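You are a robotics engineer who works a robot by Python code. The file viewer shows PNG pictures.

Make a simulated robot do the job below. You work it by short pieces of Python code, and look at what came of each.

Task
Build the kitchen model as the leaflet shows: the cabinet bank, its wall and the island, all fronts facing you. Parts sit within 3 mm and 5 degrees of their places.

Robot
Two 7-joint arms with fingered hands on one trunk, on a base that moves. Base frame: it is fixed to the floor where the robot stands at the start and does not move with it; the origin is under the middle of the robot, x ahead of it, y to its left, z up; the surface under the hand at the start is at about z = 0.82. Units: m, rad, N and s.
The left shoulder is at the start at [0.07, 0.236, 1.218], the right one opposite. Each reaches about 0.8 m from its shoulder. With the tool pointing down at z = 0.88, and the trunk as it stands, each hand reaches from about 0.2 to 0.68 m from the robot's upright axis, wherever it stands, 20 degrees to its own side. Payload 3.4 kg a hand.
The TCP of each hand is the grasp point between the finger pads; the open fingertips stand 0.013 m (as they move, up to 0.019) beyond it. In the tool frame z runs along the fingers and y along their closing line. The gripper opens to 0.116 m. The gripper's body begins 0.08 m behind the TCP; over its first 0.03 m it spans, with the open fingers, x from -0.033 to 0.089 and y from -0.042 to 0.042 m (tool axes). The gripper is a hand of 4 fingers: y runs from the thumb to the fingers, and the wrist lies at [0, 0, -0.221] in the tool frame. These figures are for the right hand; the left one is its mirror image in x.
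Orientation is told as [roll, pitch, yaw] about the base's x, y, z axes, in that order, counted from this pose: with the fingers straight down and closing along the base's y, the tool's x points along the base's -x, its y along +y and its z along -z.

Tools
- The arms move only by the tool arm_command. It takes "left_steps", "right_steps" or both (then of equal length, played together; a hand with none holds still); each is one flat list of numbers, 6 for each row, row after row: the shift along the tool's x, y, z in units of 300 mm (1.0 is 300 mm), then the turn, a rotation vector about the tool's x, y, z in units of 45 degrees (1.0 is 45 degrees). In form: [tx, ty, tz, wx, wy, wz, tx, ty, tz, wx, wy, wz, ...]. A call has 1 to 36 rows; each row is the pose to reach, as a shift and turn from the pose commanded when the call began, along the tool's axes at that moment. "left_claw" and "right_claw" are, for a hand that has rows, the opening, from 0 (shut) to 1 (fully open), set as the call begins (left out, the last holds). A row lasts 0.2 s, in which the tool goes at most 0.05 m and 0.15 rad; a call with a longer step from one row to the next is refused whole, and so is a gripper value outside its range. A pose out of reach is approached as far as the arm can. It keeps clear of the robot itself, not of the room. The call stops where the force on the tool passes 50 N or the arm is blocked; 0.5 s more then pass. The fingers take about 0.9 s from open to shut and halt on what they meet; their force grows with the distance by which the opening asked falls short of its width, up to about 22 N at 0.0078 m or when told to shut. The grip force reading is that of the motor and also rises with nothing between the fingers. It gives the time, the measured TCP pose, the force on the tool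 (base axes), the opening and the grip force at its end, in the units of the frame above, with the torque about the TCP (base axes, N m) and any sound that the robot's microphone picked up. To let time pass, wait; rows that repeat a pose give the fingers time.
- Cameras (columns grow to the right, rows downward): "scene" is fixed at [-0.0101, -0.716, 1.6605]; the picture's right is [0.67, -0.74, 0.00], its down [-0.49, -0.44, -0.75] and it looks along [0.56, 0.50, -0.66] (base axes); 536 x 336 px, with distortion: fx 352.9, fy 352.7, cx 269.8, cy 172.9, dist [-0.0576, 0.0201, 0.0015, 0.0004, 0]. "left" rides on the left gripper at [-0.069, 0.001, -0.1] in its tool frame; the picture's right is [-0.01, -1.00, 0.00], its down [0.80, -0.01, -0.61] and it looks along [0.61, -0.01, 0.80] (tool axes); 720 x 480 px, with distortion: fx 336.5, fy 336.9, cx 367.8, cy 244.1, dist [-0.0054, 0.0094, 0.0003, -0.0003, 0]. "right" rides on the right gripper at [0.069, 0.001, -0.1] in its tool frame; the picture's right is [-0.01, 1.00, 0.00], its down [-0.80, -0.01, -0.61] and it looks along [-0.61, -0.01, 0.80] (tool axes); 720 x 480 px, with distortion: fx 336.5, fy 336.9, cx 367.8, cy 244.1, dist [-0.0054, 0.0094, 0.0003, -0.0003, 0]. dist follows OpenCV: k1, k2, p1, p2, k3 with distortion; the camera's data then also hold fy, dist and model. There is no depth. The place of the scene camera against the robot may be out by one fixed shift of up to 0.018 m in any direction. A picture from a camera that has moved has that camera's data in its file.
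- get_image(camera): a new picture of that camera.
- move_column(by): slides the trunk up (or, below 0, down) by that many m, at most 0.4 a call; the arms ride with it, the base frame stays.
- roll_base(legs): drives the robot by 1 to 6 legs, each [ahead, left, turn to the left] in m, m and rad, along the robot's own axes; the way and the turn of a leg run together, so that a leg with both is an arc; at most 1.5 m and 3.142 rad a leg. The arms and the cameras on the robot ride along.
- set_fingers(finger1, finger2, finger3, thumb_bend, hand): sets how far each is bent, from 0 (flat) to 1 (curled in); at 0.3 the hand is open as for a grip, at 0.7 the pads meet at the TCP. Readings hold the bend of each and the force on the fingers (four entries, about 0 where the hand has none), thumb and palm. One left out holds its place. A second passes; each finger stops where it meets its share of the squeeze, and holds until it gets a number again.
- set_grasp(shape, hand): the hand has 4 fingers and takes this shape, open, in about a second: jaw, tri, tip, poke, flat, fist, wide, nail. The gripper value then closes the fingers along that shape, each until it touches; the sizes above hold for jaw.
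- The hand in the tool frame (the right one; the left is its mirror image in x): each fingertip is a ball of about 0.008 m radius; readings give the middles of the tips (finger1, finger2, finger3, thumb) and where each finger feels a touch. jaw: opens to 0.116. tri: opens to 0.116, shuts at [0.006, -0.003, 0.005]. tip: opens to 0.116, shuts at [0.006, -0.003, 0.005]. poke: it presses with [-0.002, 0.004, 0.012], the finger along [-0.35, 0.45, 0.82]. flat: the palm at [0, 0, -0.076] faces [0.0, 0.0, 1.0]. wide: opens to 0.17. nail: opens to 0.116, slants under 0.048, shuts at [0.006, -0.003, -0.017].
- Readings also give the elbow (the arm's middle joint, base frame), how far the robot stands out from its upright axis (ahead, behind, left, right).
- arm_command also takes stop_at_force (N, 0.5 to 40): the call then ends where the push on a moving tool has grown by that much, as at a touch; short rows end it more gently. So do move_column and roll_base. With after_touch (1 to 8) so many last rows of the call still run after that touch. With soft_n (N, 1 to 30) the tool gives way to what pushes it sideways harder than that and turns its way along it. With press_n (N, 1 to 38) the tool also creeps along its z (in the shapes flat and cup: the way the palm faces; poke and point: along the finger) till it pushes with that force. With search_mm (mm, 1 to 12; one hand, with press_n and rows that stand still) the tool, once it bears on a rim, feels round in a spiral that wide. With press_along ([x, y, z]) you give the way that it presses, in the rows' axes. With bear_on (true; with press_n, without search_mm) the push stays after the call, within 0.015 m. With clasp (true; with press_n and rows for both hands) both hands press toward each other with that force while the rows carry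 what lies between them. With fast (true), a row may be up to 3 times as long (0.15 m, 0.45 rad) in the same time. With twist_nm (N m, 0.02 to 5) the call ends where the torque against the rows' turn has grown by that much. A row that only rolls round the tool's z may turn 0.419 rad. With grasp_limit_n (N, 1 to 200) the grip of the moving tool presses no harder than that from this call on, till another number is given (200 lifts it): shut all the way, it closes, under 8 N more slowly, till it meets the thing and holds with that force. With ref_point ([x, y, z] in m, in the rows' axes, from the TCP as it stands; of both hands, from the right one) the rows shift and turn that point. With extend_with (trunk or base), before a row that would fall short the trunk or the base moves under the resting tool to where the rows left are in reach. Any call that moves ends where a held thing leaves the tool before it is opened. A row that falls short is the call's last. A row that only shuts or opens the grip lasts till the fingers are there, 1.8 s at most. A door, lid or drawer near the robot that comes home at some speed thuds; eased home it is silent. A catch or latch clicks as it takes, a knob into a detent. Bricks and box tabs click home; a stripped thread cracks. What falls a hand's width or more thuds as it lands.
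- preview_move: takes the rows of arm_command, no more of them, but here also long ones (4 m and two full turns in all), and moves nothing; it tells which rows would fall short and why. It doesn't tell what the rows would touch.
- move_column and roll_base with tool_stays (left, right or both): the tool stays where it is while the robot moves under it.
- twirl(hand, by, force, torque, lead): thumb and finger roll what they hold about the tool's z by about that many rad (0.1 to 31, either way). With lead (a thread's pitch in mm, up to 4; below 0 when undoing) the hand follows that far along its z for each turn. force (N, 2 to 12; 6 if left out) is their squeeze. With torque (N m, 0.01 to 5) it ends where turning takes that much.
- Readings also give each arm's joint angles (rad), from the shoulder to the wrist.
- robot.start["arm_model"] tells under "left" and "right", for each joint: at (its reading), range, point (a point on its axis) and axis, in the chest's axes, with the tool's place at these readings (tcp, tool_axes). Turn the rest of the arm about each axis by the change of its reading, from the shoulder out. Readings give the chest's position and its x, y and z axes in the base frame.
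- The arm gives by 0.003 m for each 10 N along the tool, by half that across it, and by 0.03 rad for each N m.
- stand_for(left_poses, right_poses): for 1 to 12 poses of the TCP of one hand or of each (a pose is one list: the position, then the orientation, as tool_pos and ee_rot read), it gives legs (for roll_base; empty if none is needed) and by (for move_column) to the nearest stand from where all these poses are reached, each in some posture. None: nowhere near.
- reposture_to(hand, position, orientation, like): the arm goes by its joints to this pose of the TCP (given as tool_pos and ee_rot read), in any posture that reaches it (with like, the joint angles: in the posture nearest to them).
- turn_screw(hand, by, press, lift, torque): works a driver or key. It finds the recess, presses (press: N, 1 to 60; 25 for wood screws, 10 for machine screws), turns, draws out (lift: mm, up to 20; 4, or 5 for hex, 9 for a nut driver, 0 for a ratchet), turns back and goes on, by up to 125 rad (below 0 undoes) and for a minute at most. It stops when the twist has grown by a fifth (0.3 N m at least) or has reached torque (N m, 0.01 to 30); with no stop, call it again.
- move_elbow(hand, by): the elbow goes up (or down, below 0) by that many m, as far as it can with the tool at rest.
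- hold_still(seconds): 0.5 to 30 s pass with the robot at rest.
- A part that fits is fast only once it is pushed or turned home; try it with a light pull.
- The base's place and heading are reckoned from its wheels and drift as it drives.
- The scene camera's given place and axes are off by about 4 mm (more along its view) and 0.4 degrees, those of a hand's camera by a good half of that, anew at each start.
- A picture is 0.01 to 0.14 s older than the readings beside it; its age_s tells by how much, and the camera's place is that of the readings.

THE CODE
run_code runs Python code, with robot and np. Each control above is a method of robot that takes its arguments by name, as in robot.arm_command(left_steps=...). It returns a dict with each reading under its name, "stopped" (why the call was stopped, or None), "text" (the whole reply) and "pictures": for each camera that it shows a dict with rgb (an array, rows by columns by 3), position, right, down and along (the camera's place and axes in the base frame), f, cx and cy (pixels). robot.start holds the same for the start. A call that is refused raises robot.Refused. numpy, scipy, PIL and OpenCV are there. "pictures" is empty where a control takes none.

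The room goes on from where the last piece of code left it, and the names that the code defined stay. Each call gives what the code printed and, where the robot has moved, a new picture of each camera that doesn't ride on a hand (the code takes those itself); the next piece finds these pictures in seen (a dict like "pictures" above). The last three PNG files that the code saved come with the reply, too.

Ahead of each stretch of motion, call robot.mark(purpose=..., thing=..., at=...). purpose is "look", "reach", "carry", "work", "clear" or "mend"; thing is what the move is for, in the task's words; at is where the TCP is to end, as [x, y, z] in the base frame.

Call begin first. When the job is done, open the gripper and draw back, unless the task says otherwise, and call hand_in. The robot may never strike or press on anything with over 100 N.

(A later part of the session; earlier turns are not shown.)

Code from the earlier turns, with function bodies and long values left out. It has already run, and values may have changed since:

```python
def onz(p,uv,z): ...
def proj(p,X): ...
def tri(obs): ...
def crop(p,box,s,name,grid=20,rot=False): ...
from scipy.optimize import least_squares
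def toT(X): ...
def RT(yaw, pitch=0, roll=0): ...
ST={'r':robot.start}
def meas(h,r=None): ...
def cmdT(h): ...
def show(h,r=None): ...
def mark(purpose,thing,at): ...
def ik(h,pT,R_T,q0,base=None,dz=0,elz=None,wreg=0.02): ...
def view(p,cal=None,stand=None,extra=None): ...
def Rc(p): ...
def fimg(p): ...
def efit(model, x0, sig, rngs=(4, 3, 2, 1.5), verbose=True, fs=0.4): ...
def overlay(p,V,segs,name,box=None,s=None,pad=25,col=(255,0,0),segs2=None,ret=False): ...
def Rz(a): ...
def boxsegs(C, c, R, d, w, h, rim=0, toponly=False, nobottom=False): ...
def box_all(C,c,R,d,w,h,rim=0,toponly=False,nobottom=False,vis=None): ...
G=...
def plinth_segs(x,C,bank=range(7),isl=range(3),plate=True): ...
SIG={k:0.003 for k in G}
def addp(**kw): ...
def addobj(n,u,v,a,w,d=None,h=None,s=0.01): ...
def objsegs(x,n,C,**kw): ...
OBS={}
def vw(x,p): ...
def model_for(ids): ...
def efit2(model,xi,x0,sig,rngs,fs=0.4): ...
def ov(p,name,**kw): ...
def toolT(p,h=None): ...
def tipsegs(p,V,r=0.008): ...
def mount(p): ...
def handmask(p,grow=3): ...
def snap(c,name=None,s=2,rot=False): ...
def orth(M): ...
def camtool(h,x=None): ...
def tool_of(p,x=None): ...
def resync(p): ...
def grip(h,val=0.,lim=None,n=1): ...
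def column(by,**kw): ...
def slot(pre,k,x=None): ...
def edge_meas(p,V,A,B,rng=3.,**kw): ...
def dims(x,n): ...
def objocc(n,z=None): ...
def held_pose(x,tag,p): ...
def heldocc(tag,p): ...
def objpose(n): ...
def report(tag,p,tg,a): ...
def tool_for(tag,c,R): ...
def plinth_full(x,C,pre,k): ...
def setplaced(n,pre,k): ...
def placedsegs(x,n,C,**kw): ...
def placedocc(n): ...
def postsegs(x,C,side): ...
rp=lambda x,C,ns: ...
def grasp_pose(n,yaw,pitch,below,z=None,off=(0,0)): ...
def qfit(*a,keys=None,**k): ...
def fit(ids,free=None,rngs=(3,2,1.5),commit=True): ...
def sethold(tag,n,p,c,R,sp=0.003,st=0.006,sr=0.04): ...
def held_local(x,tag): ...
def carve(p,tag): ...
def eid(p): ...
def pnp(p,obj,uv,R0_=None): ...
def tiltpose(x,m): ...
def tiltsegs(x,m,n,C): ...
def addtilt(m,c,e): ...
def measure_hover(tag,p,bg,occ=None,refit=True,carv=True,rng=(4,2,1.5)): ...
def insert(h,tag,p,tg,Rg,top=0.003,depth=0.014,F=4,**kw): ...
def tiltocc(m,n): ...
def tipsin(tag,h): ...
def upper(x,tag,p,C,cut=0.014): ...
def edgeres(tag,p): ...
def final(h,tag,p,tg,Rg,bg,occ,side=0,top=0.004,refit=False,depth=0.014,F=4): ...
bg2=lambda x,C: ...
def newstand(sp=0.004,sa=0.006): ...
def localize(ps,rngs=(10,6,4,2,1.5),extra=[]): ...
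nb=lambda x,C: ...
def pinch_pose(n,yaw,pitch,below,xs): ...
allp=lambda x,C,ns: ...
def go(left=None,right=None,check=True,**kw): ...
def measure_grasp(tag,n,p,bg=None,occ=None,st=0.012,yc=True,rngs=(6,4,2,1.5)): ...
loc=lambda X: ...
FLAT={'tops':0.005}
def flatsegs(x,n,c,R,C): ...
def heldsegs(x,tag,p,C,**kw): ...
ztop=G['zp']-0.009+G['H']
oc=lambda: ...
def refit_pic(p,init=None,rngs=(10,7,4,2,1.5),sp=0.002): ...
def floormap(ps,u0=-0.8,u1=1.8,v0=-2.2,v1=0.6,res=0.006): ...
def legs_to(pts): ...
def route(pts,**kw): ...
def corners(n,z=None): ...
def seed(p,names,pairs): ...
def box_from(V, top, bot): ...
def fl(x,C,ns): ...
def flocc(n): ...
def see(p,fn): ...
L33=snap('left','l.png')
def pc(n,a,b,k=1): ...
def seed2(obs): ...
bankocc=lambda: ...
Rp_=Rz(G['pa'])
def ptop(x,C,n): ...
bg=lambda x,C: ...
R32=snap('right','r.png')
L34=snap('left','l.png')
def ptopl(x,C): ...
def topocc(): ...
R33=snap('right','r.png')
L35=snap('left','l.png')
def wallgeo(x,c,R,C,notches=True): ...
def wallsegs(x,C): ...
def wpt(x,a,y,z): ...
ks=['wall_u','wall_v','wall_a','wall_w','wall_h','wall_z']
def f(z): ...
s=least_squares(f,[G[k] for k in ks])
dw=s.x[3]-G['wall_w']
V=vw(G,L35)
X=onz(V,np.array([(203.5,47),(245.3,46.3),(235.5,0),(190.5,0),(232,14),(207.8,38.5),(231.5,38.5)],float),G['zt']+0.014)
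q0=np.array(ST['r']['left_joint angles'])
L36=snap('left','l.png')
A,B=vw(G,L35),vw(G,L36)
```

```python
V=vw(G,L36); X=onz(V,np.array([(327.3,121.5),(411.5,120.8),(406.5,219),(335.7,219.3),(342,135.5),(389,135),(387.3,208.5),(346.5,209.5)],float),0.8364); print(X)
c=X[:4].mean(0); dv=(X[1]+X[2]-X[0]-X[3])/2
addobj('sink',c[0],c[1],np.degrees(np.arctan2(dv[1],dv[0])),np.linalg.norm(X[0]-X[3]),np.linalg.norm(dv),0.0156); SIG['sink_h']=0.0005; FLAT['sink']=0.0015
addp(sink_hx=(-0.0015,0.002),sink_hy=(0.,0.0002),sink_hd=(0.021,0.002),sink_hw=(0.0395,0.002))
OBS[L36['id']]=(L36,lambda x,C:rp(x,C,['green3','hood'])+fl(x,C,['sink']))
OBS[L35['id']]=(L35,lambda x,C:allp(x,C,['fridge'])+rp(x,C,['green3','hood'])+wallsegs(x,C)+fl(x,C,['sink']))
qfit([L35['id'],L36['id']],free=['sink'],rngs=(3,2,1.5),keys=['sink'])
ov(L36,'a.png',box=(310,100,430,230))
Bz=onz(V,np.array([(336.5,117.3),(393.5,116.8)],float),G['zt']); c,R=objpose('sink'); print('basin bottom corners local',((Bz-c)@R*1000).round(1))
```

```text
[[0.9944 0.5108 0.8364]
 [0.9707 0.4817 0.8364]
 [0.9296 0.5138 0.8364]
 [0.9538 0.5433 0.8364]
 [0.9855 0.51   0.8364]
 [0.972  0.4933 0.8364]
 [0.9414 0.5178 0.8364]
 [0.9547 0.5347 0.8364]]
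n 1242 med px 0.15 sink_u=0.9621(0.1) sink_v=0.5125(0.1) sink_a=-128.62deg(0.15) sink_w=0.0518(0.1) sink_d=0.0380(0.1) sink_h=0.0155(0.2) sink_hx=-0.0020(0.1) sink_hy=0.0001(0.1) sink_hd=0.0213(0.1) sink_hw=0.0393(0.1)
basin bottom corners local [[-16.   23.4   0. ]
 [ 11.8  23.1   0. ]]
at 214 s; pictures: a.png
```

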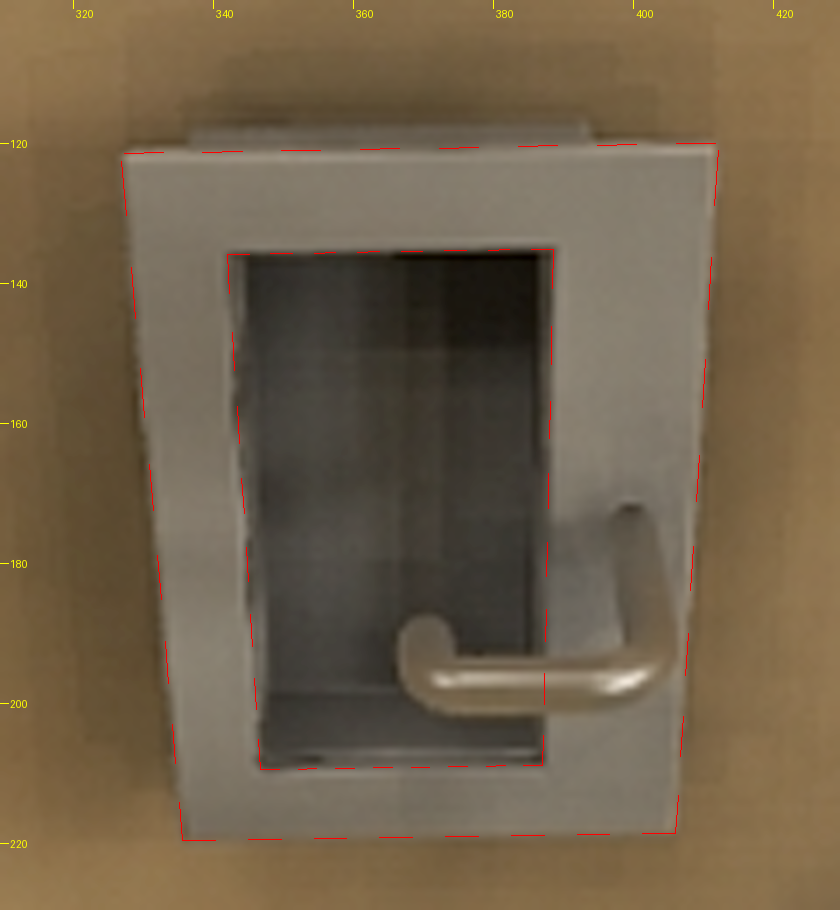

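```python
resync(L36)
c,R=objpose('sink'); gR=RT(np.degrees(G['sink_a'])+90); gp=np.array([c[0],c[1],0.840])
mark('reach','sink',gp)
go(left=[(gp+[0,0,0.02],gR),(gp,gR)],v=0.016,blend=0.005,hold=1,left_claw=0.47)
L37=snap('left'); see(L37,lambda x,C:rp(x,C,['green3'])+fl(x,C,['sink'])); L37['occ']=lambda:[objocc('green3')]
refit_pic(L37,init=[G[eid(L36)+str(i)] for i in range(6)],rngs=(7,4,2,1.5),sp=0.001)
t,Rt=tool_of(L37); print('tool in sink',(R.T@(t-c)*1000).round(1),[( R.T@(t+Rt@np.array(f)-c)*1000).round(1).tolist() for f in ST['r']['left_fingertips']])
ov(L37,'a.png',box=(200,100,540,420))
```

```text
tool by camera [0.964  0.5115 0.885 ] [ -0.08   0.04 -40.13]
NOTE ["left joints allow a turn about the tool's z of: [1.047, -4.887]"]
left T [0.9597 0.5142 0.8401] rpy [ -0.2   0.3 -38.7] F [ 0.1 -0.3  0.1] Tq [0.03 0.01 0.01] open 0.0544 gf 0.1 q [1.098, 0.894, -1.316, 0.958, -1.742, 1.309, -1.932] stop None
pic 86 left
n 287 med px 0.16
e [-0.0, 0.001, -0.0008, 0.0005, -0.0009, -0.0002]
tool in sink [ 0.1 -1.  18.6] [[-35.9, 18.0, 14.8], [-34.9, -20.4, 15.2], [35.2, -20.1, 15.2], [35.5, 18.1, 15.0]]
at 215 s; pictures: scene, a.png
```

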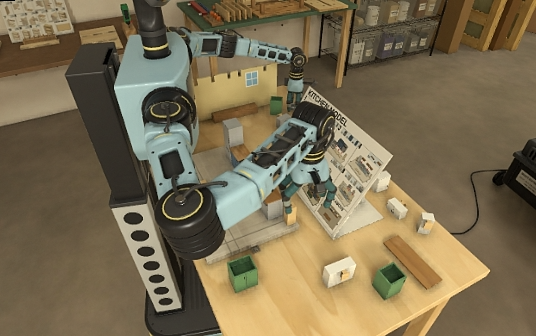

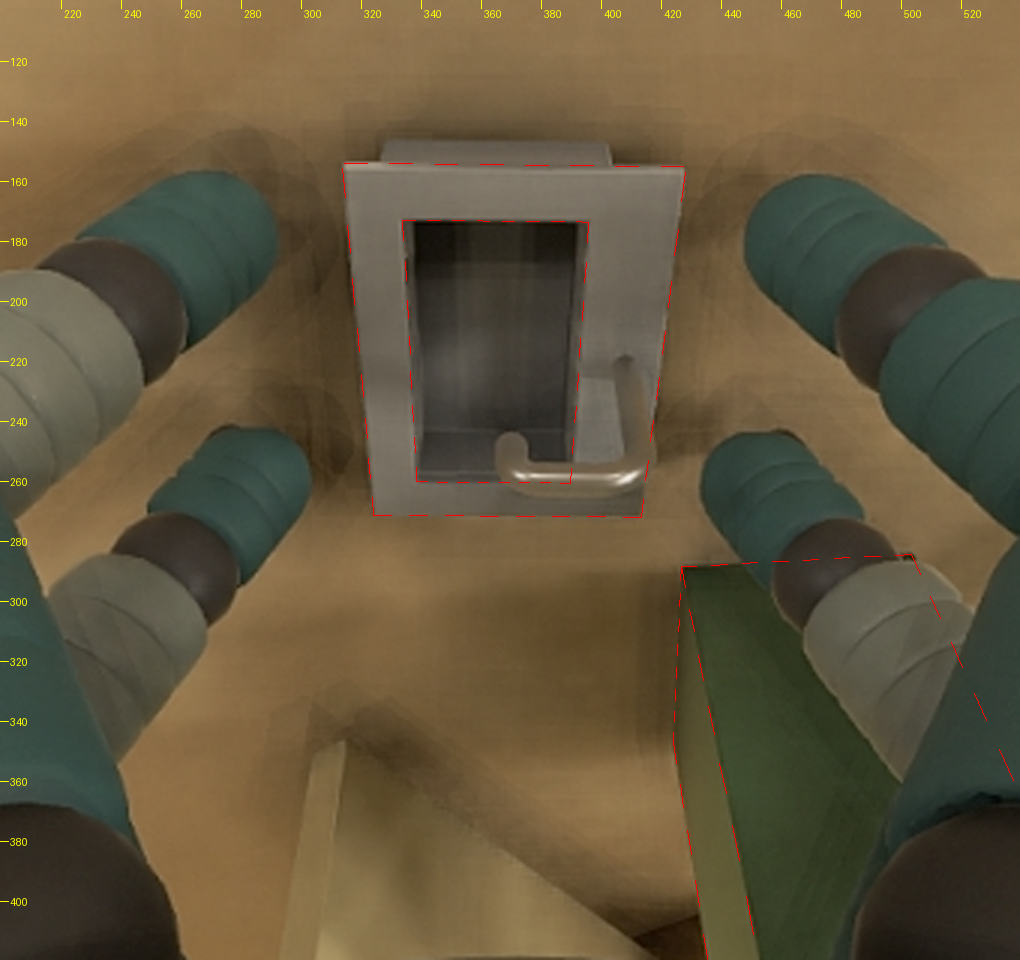

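```python
grip('left',0.22,lim=8,n=1)
L38=snap('left')
for i in range(6): addp(**{eid(L38)+str(i):(G[eid(L37)+str(i)],0.0006 if i<3 else 0.0012)})
measure_grasp('h12','sink',L38,yc=False,st=0.03)
ov(L38,'a.png',box=(260,120,480,300))
```

```text
left T [0.9599 0.5142 0.8401] rpy [ -0.2   0.2 -38.6] F [-1.4  0.   0.1] Tq [0.04 0.04 0.  ] open 0.0352 gf 8.3 q [1.098, 0.894, -1.316, 0.958, -1.742, 1.307, -1.932] stop None
tips [[-0.0191, 0.0252, 0.0045], [0.0191, 0.0249, 0.0034], [0.0193, -0.0251, 0.0038], [-0.0194, -0.0243, 0.0038]] ff [6.7, 6.6, 6.8, 0.0, 6.7, 0.0]
['left_touch: [[-0.0187, 0.0193, 0.0042], [0.0193, 0.0174, 0.0043], [0.0188, -0.0188, 0.0039], [-0.0189, -0.0187, 0.0041]]']
pic 87 left
n 217 med px 0.18 h12_p0=-0.0011(0.2) h12_r0=0.0028(3.8) h12_p1=0.0001(0.1) h12_r1=-0.0155(7.9) h12_p2=0.0177(0.2) h12_r2=0.0070(3.0)
part bottom [0.9623 0.5125 0.8217] minus target [ 0.2 -0.1  0.8] rot [ 0.16 -0.89  0.4 ]
tips in part [[-24.8, 18.2, 13.4], [-24.7, -19.9, 14.8], [25.3, -20.4, 13.7], [24.7, 18.3, 13.5]]
edge res [-0.2, -0.0, -0.0, 0.1, 0.1, 0.1, -0.0, -0.4]
at 216 s; pictures: scene, a.png
```

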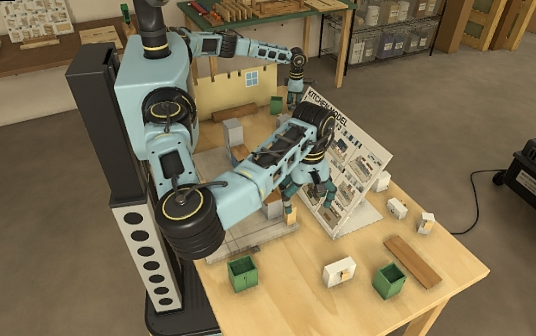

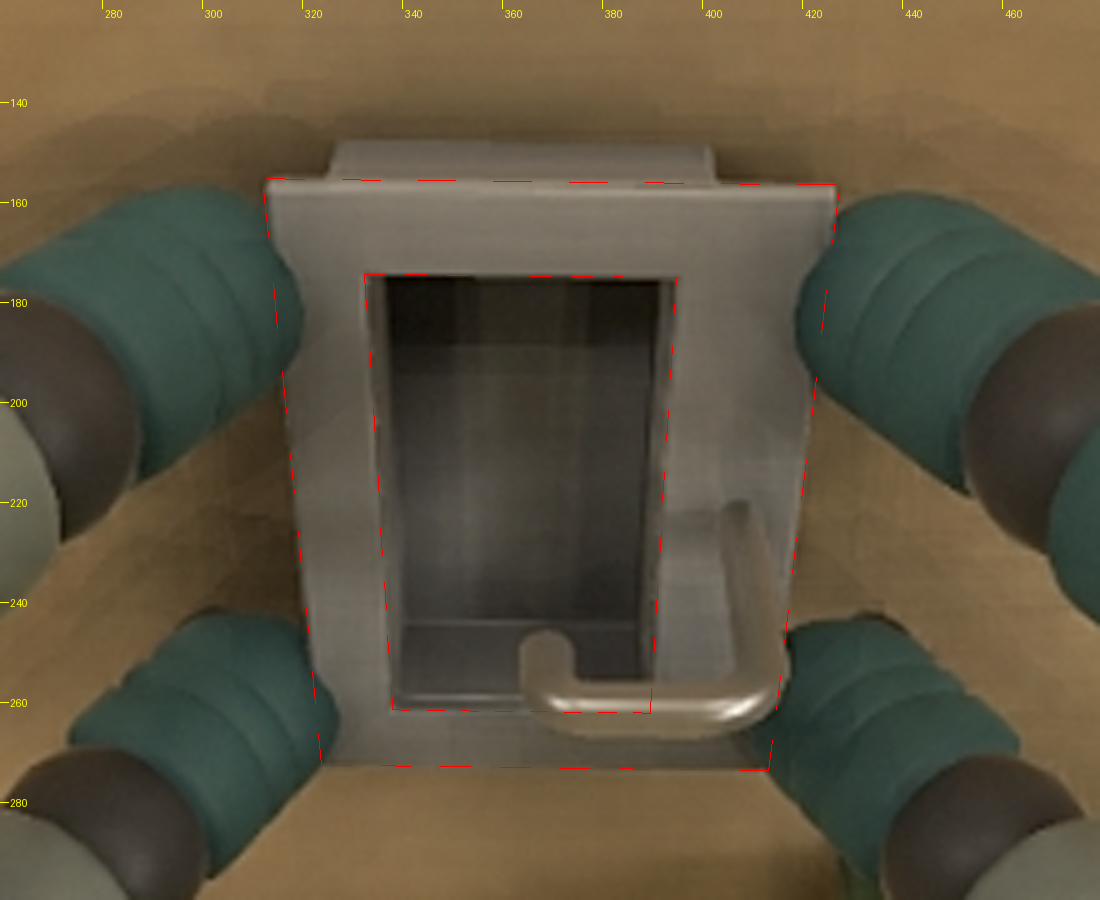

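```python
zw=ztop+0.005
def holec(x=None):
    x=x or G; return np.array([x['toplP_u'],x['toplP_v'],0])+Rz(x['toplP_a'])@[x['topl_hx']-x['sink_hx'],x['topl_hy'],zw]
tg=holec(); print(tg)
t,Rt=meas('left'); p2,R2_=tool_for('h12',tg+[0,0,0.03],Rp_); p1,_=tool_for('h12',tg+[0,0,0.085],Rp_)
mark('carry','sink',tool_for('h12',tg-[0,0,0.007],Rp_)[0])
path=[(t+[-0.004,-0.004,0.15],Rt),(np.array([0.715,0.33,1.05]),RT(15)),(p1+[0.01,0.02,0],RT(85)),(p2,R2_)]
go(left=path,v=0.04,blend=0.06,hold=1)
L39=snap('left','l.png'); R34=snap('right')
```

```text
[0.58   0.0446 0.9157]
NOTE ["left joints allow a turn about the tool's z of: [5.061, -1.047]"]
left T [0.5796 0.0419 0.9626] rpy [ 1.   0.4 89.6] F [-0.1 -0.   0. ] Tq [-0.03  0.01 -0.02] open 0.0351 gf 8.2 q [1.36, -0.035, -1.567, 1.772, -1.768, 1.609, 2.056] stop None
pic 88 left
pic 89 right
at 222 s; pictures: scene, l.png
```

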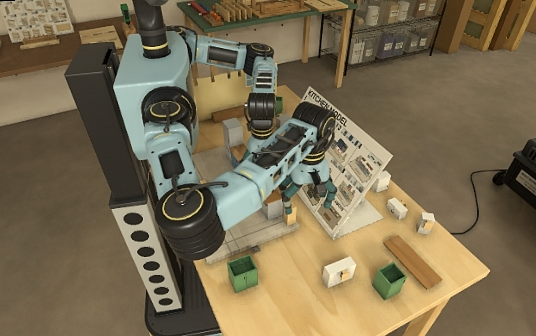

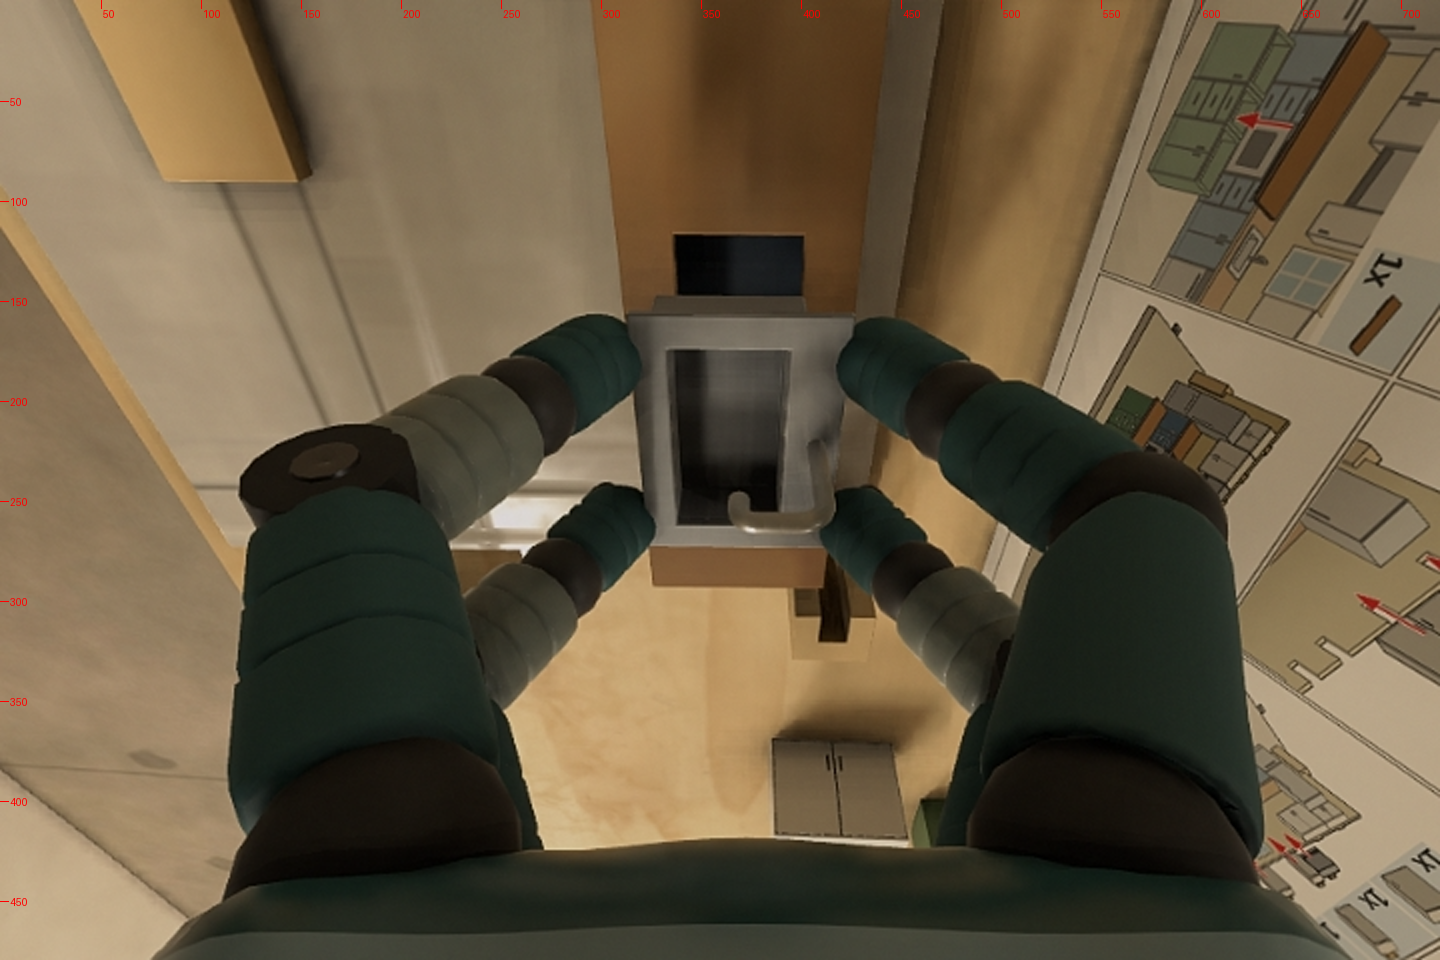

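```python
carve(L39,'h12')
see(L39,lambda x,C:ptopl(x,C)+postsegs(x,C,'r')+plinth_segs(x,C,[],range(3))+rp(x,C,['wc1'])); L39['occ']=lambda:[heldocc('h12',L39)]+topocc()+[objocc('wc1')]
OBS[R33['id']]=(R33,lambda x,C:allp(x,C,['dish','oven','fridge'])+postsegs(x,C,'r')+ptop(x,C,'tops')+rp(x,C,['green2','wc0'])+ptopl(x,C))
qfit([L39['id'],R32['id'],R33['id']],free=[eid(L39),eid(R32),eid(R33),'toplP'],rngs=(5,3,2,1.5),keys=['toplP'])
print([round(G[eid(L39)+str(i)],4) for i in range(6)])
tg=holec(); report('h12',L39,tg,G['toplP_a']); edgeres('h12',L39)
OBS[L39['id']]=(L39,lambda x,C:heldsegs(x,'h12',L39,C)+ptopl(x,C)+postsegs(x,C,'r')+plinth_segs(x,C,[],range(3))+rp(x,C,['wc1']))
ov(L39,'a.png',box=(270,0,480,420)); crop(R34,(330,230,500,420),6,'b.png')
```

```text
n 1626 med px 0.22 toplP_u=0.5784(0.1) toplP_v=0.0377(0.1) toplP_a=0.09deg(0.08) toplP_z=0.9044(0.1)
[np.float64(-0.0015), np.float64(-0.0012), np.float64(0.0007), np.float64(-0.0044), np.float64(0.0015), np.float64(0.0001)]
part bottom [0.5789 0.0433 0.9437] minus target [-1.5 -2.  28. ] rot [ 0.27  0.11 -0.21]
edge res [-0.3, 2.4, -0.1, 0.2, -0.1, -0.1, -0.3, 0.6]
at 222 s; pictures: a.png, b.png
```

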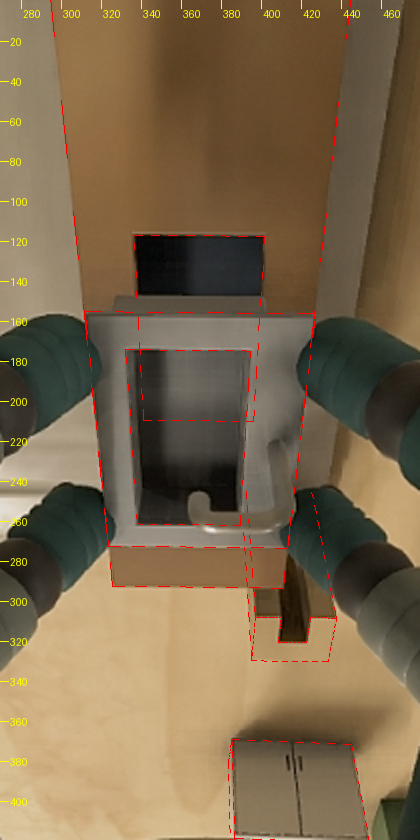

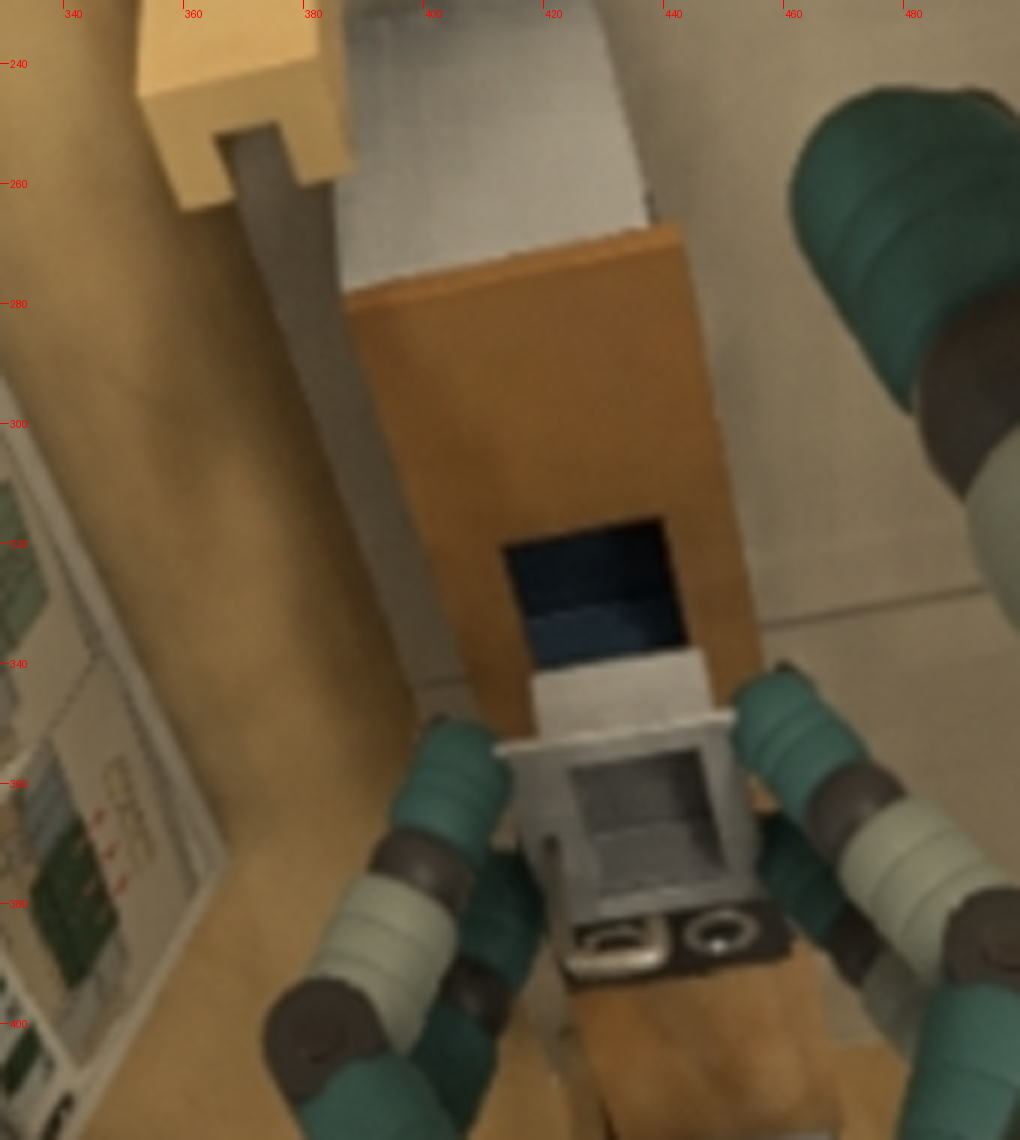

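```python
bg=lambda x,C:ptopl(x,C)+postsegs(x,C,'r')+plinth_segs(x,C,[],range(3))+rp(x,C,['wc1'])
oc=lambda:topocc()+[objocc('wc1')]
Rh=Rz(G['toplP_a']); resync(L39)
go(left=[tool_for('h12',tg+[0,0,0.015],Rh),tool_for('h12',tg+[0,0,0.003],Rh)],v=0.012,blend=0.006,hold=1,quiet=True)
L40=snap('left'); measure_hover('h12',L40,bg,oc,refit=False); report('h12',L40,tg,G['toplP_a']); edgeres('h12',L40)
ov(L40,'a.png',box=(280,100,460,330)); R35=snap('right'); crop(R35,(380,280,480,380),9,'b.png')
```

```text
tool by camera [0.5793 0.0423 0.9615] [ 0.86  0.12 89.65]
NOTE ["left joints allow a turn about the tool's z of: [5.061, -1.047]"]
pic 90 left
n 450 med px 0.23
e [-0.0014, 0.0003, 0.0001, -0.0008, 0.0007, -0.0001]
part bottom [0.5817 0.0475 0.9182] minus target [1.4 2.2 2.5] rot [-0.09 -0.34  0.26]
edge res [0.6, 1.7, 0.4, 0.1, 0.3, -0.4, 0.3, 0.5]
pic 91 right
at 223 s; pictures: scene, a.png, b.png
```

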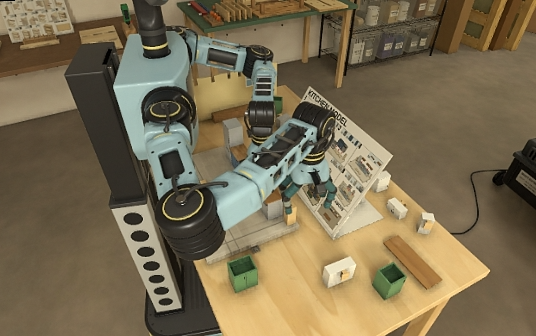

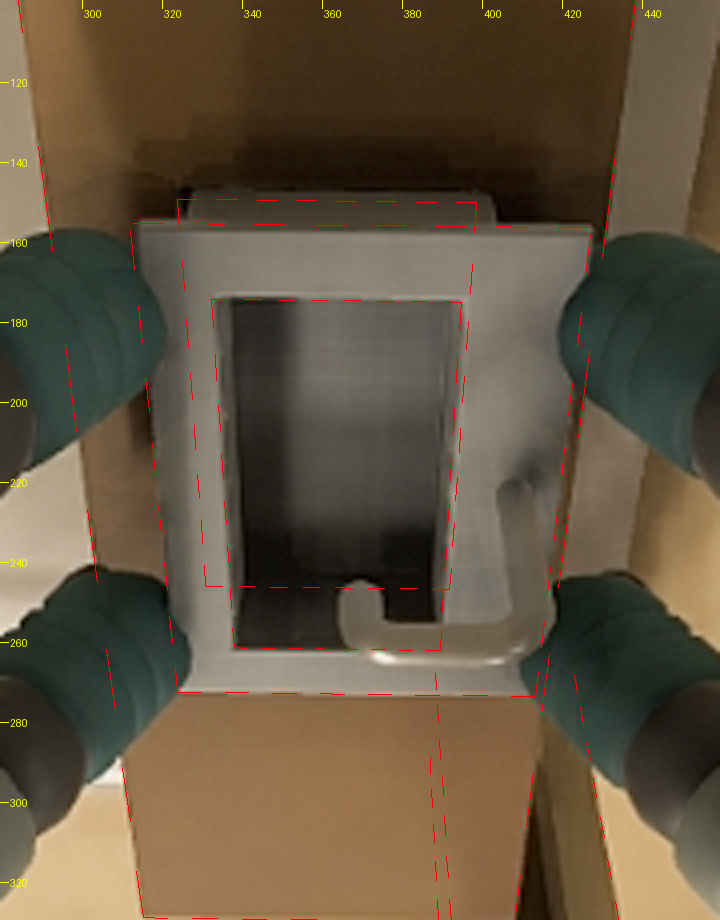

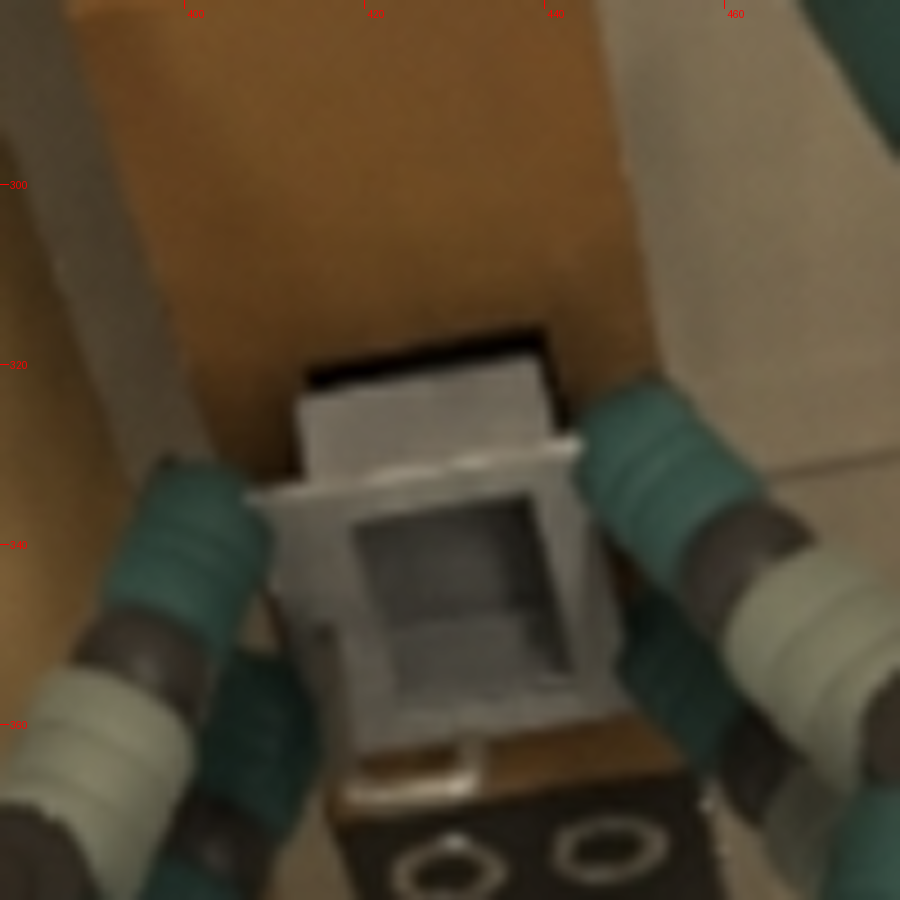

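```python
p,R=cmdT('left'); print(p,meas('left')[0])
go(left=[(p+[-0.0013,-0.0013,-0.0018],R)],v=0.003,blend=0,hold=1,quiet=True); show('left')
L41=snap('left'); measure_hover('h12',L41,bg,oc,refit=False); report('h12',L41,tg,G['toplP_a'])
ov(L41,'a.png',box=(300,120,440,200),s=9); R36=snap('right'); crop(R36,(395,300,460,345),16,'b.png')
```

```text
[0.5807 0.0444 0.9364] [0.5821 0.0456 0.9344]
NOTE ["left joints allow a turn about the tool's z of: [5.061, -1.222]"]
left T [0.5803 0.0446 0.9352] rpy [ 0.4  0.5 90.1] F [-0.1  0.7  0.4] Tq [ 0.   -0.01 -0.01] open 0.0348 gf 8.7 q [1.325, -0.024, -1.623, 1.765, -1.82, 1.562, 2.059] stop None
pic 92 left
n 362 med px 0.18
e [-0.0021, 0.0006, -0.0007, -0.0031, 0.001, -0.0009]
part bottom [0.5804 0.0461 0.9168] minus target [0.1 0.8 1.1] rot [ 0.11 -0.36  0.22]
pic 93 right
at 224 s; pictures: scene, a.png, b.png
```

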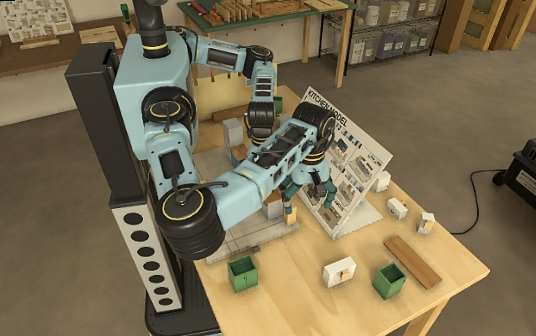

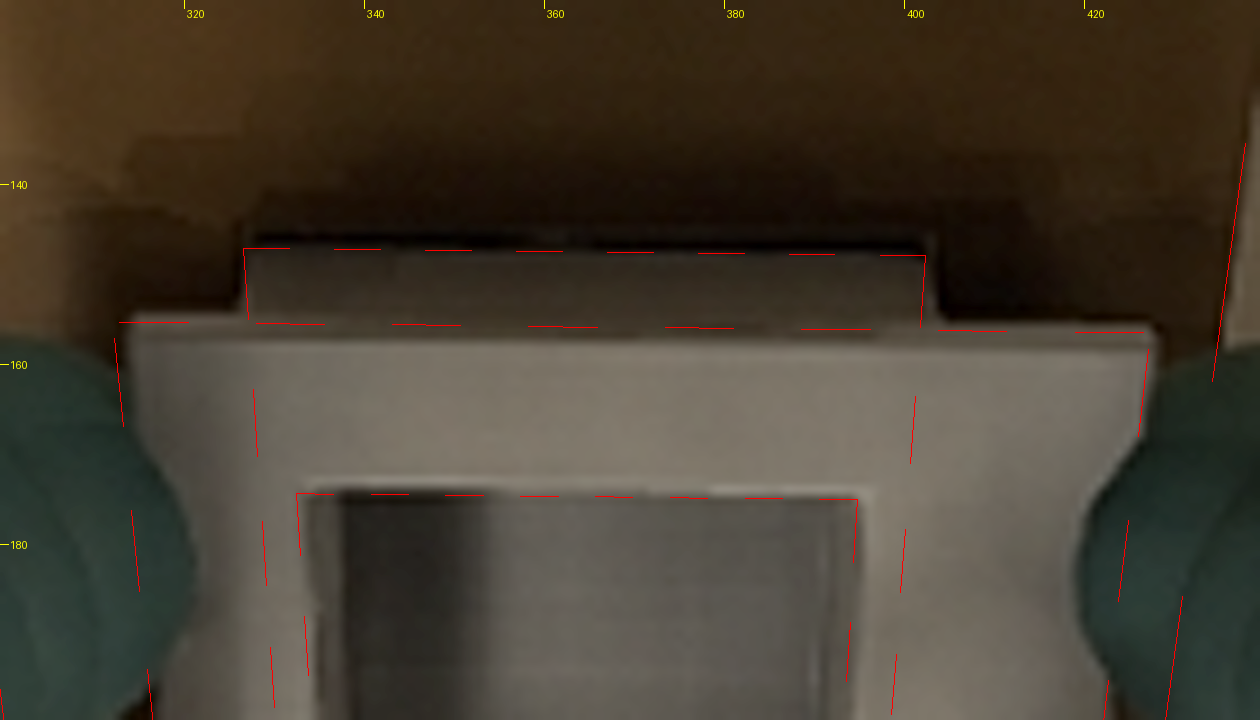

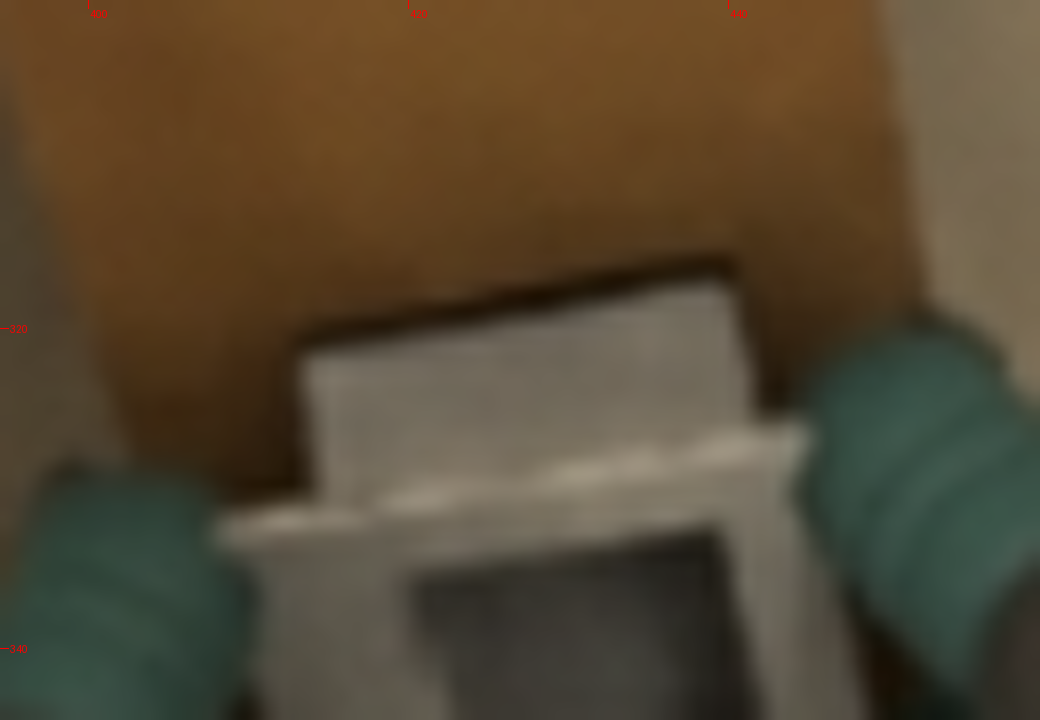

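```python
p,R=cmdT('left'); z0=meas('left')[0][2]
go(left=[(p+[0,0,-0.012],R)],v=0.003,blend=0,stop_at_force=3)
print('dz',meas('left')[0][2]-z0)
L42=snap('left'); measure_hover('h12',L42,bg,oc,refit=False); report('h12',L42,tg,G['toplP_a']); edgeres('h12',L42)
ov(L42,'a.png',box=(280,120,460,300)); R37=snap('right'); crop(R37,(390,300,470,370),13,'b.png')
```

```text
STOPPED stopped in row 6 (left hand): the force on the tool changed by as much as was asked; the commanded pose now lies on the row's line, as far along as the tool got
NOTE ["left joints allow a turn about the tool's z of: [5.061, -1.222]", "stopped in row 6 (left hand): the force on the tool changed by as much as was asked; the commanded pose now lies on the row's line, as far along as the tool got"]
left T [0.5794 0.0443 0.9278] rpy [ 0.4  0.5 90.1] F [-0.5 -0.4  1.5] Tq [0.01 0.   0.03] open 0.0229 gf 2.8 q [1.314, -0.026, -1.637, 1.761, -1.834, 1.55, 2.061] stop stopped in row 6 (left hand): the force on the tool changed by as much as was asked; the commanded pose now lies on the row's line, as far along as the tool got
dz -0.007400000000000073
pic 94 left
n 373 med px 0.3
e [-0.0015, -0.001, 0.0006, -0.002, -0.0012, -0.0007]
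part bottom [0.5789 0.0469 0.9097] minus target [-1.4  1.5 -6. ] rot [-0.01 -0.38  0.24]
edge res [1.5, -0.9, 1.4, -0.3, -1.4, -0.2, -1.4, 0.7]
pic 95 right
at 225 s; pictures: scene, a.png, b.png
```

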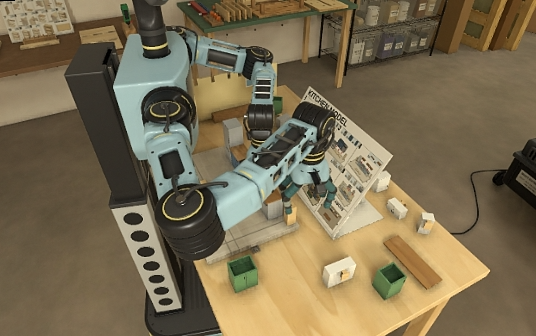

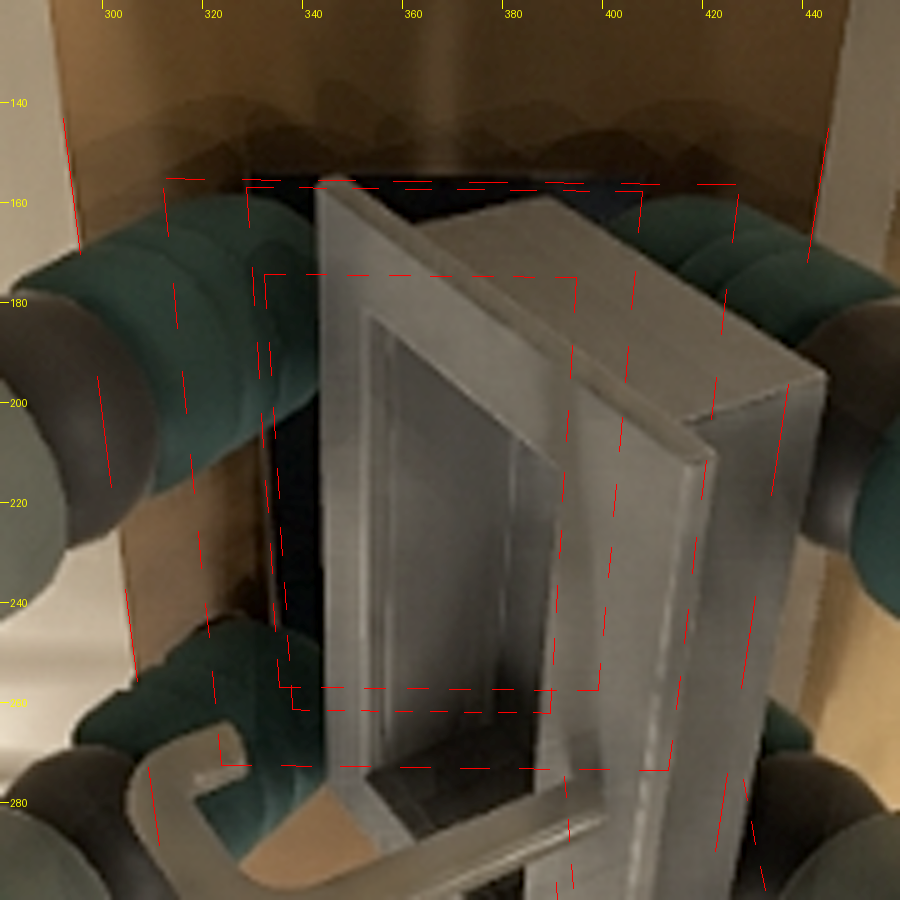

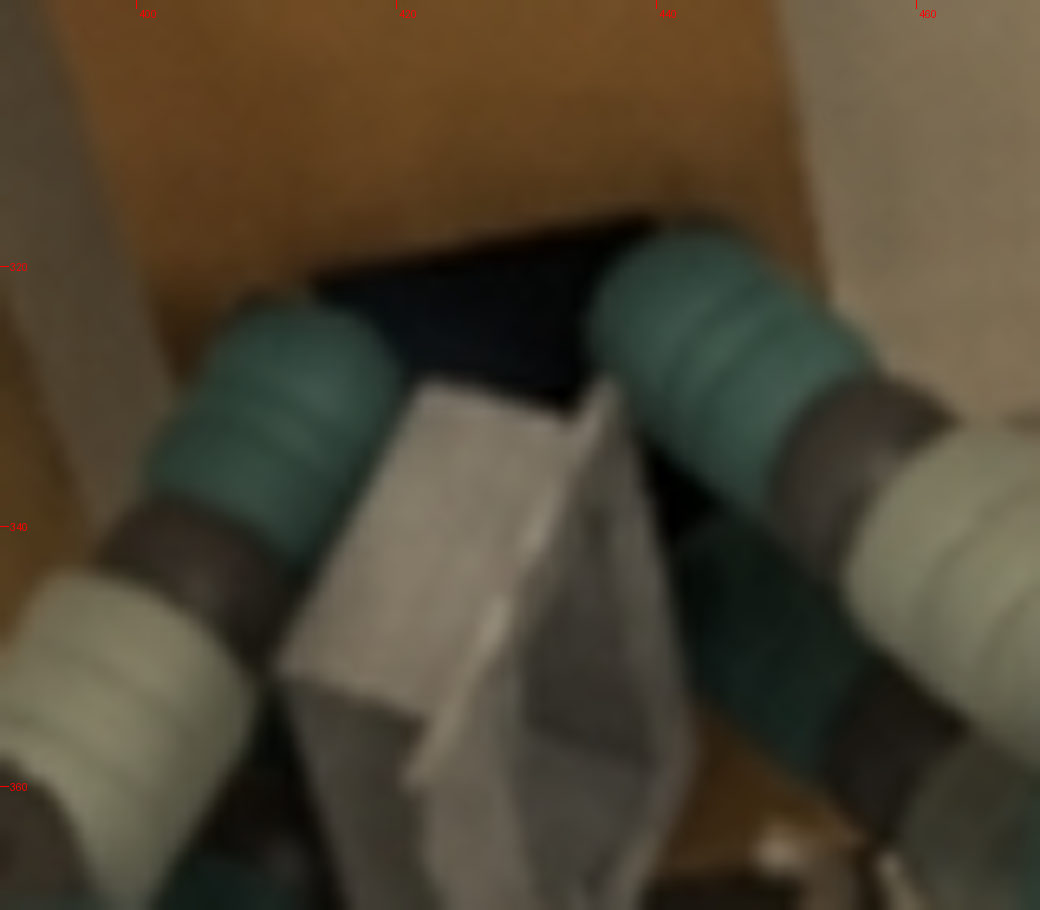

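```python
print(ST['r']['text'])
L43=snap('left','l.png'); R38=snap('right'); crop(R38,(360,290,520,430),7,'b.png'); crop(L43,(280,130,500,420),4,'a.png')
print(L43['st']['left_fingertips'],L43['st']['left_finger forces'],L43['st'].get('left_touch'),L43['st']['left_opening'])
```

```text
time_s: 225.4
left_tool_pos: [0.5547, -0.1722, 0.9278]
left_ee_rot: [0.007, 0.009, 1.206]
left_wrist_force: [-0.6, -0.2, 1.5]
left_wrist_torque: [0.01, 0.0, 0.03]
left_opening: 0.0229
left_grasp_force: 2.8
left_shape: jaw
left_bend: [0.66, 0.65, 0.65, 0.62]
left_finger forces: [0.0, 0.0, 0.1, 0.0, 1.4, 0.0]
left_fingertips: [[-0.0186, 0.0153, 0.0034], [0.0199, 0.0158, 0.0026], [0.0187, -0.0159, 0.0032], [-0.0186, -0.0161, 0.0027]]
left_touch: [-, -, -, [-0.019, -0.0174, 0.0116]]
left_joint angles: [1.314, -0.026, -1.637, 1.761, -1.834, 1.55, 2.061]
left_elbow: [0.7667, 0.0518, 1.1584]
right_tool_pos: [0.4756, -0.3932, 1.0499]
right_ee_rot: [-0.004, -0.001, 0.935]
right_wrist_force: [-0.2, 1.5, 0.1]
right_wrist_torque: [-0.01, 0.02, 0.0]
right_opening: 0.0742
right_grasp_force: 0.1
right_shape: jaw
right_bend: [0.44, 0.44, 0.44, 0.45]
right_finger forces: [0.0, 0.0, 0.0, 0.0, 0.0, 0.0]
right_fingertips: [[0.0187, 0.045, 0.0046], [-0.0188, 0.0456, 0.005], [-0.0186, -0.0457, 0.0034], [0.0185, -0.0462, 0.0032]]
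right_joint angles: [1.515, 1.524, -1.368, 2.239, 1.658, -1.686, -2.417]
right_elbow: [0.1715, -0.3902, 1.2332]
left joints allow a turn about the tool's z of: [5.061, -1.222]
trunk travel left (down, up): [-0.738, 0.202]
robot x, y, heading: [0.3805, 0.0891, -0.632]
stands out: [0.428, 0.263, 0.288, 0.575]
chest position: [0.3813, 0.0828, 1.2307]
chest axes: [[0.8084, -0.5886, -0.0019], [0.5886, 0.8084, 0.0018], [0.0005, -0.0026, 1.0]]
stopped in row 6 (left hand): the force on the tool changed by as much as was asked; the commanded pose now lies on the row's line, as far along as the tool got
pic 96 left
pic 97 right
[[-0.0186, 0.0153, 0.0034], [0.0199, 0.0158, 0.0026], [0.0187, -0.0159, 0.0032], [-0.0186, -0.0161, 0.0027]] [0.0, 0.0, 0.1, 0.0, 1.4, 0.0] [None, None, None, [-0.019, -0.0174, 0.0116]] 0.0229
at 225 s; pictures: l.png, b.png, a.png
```

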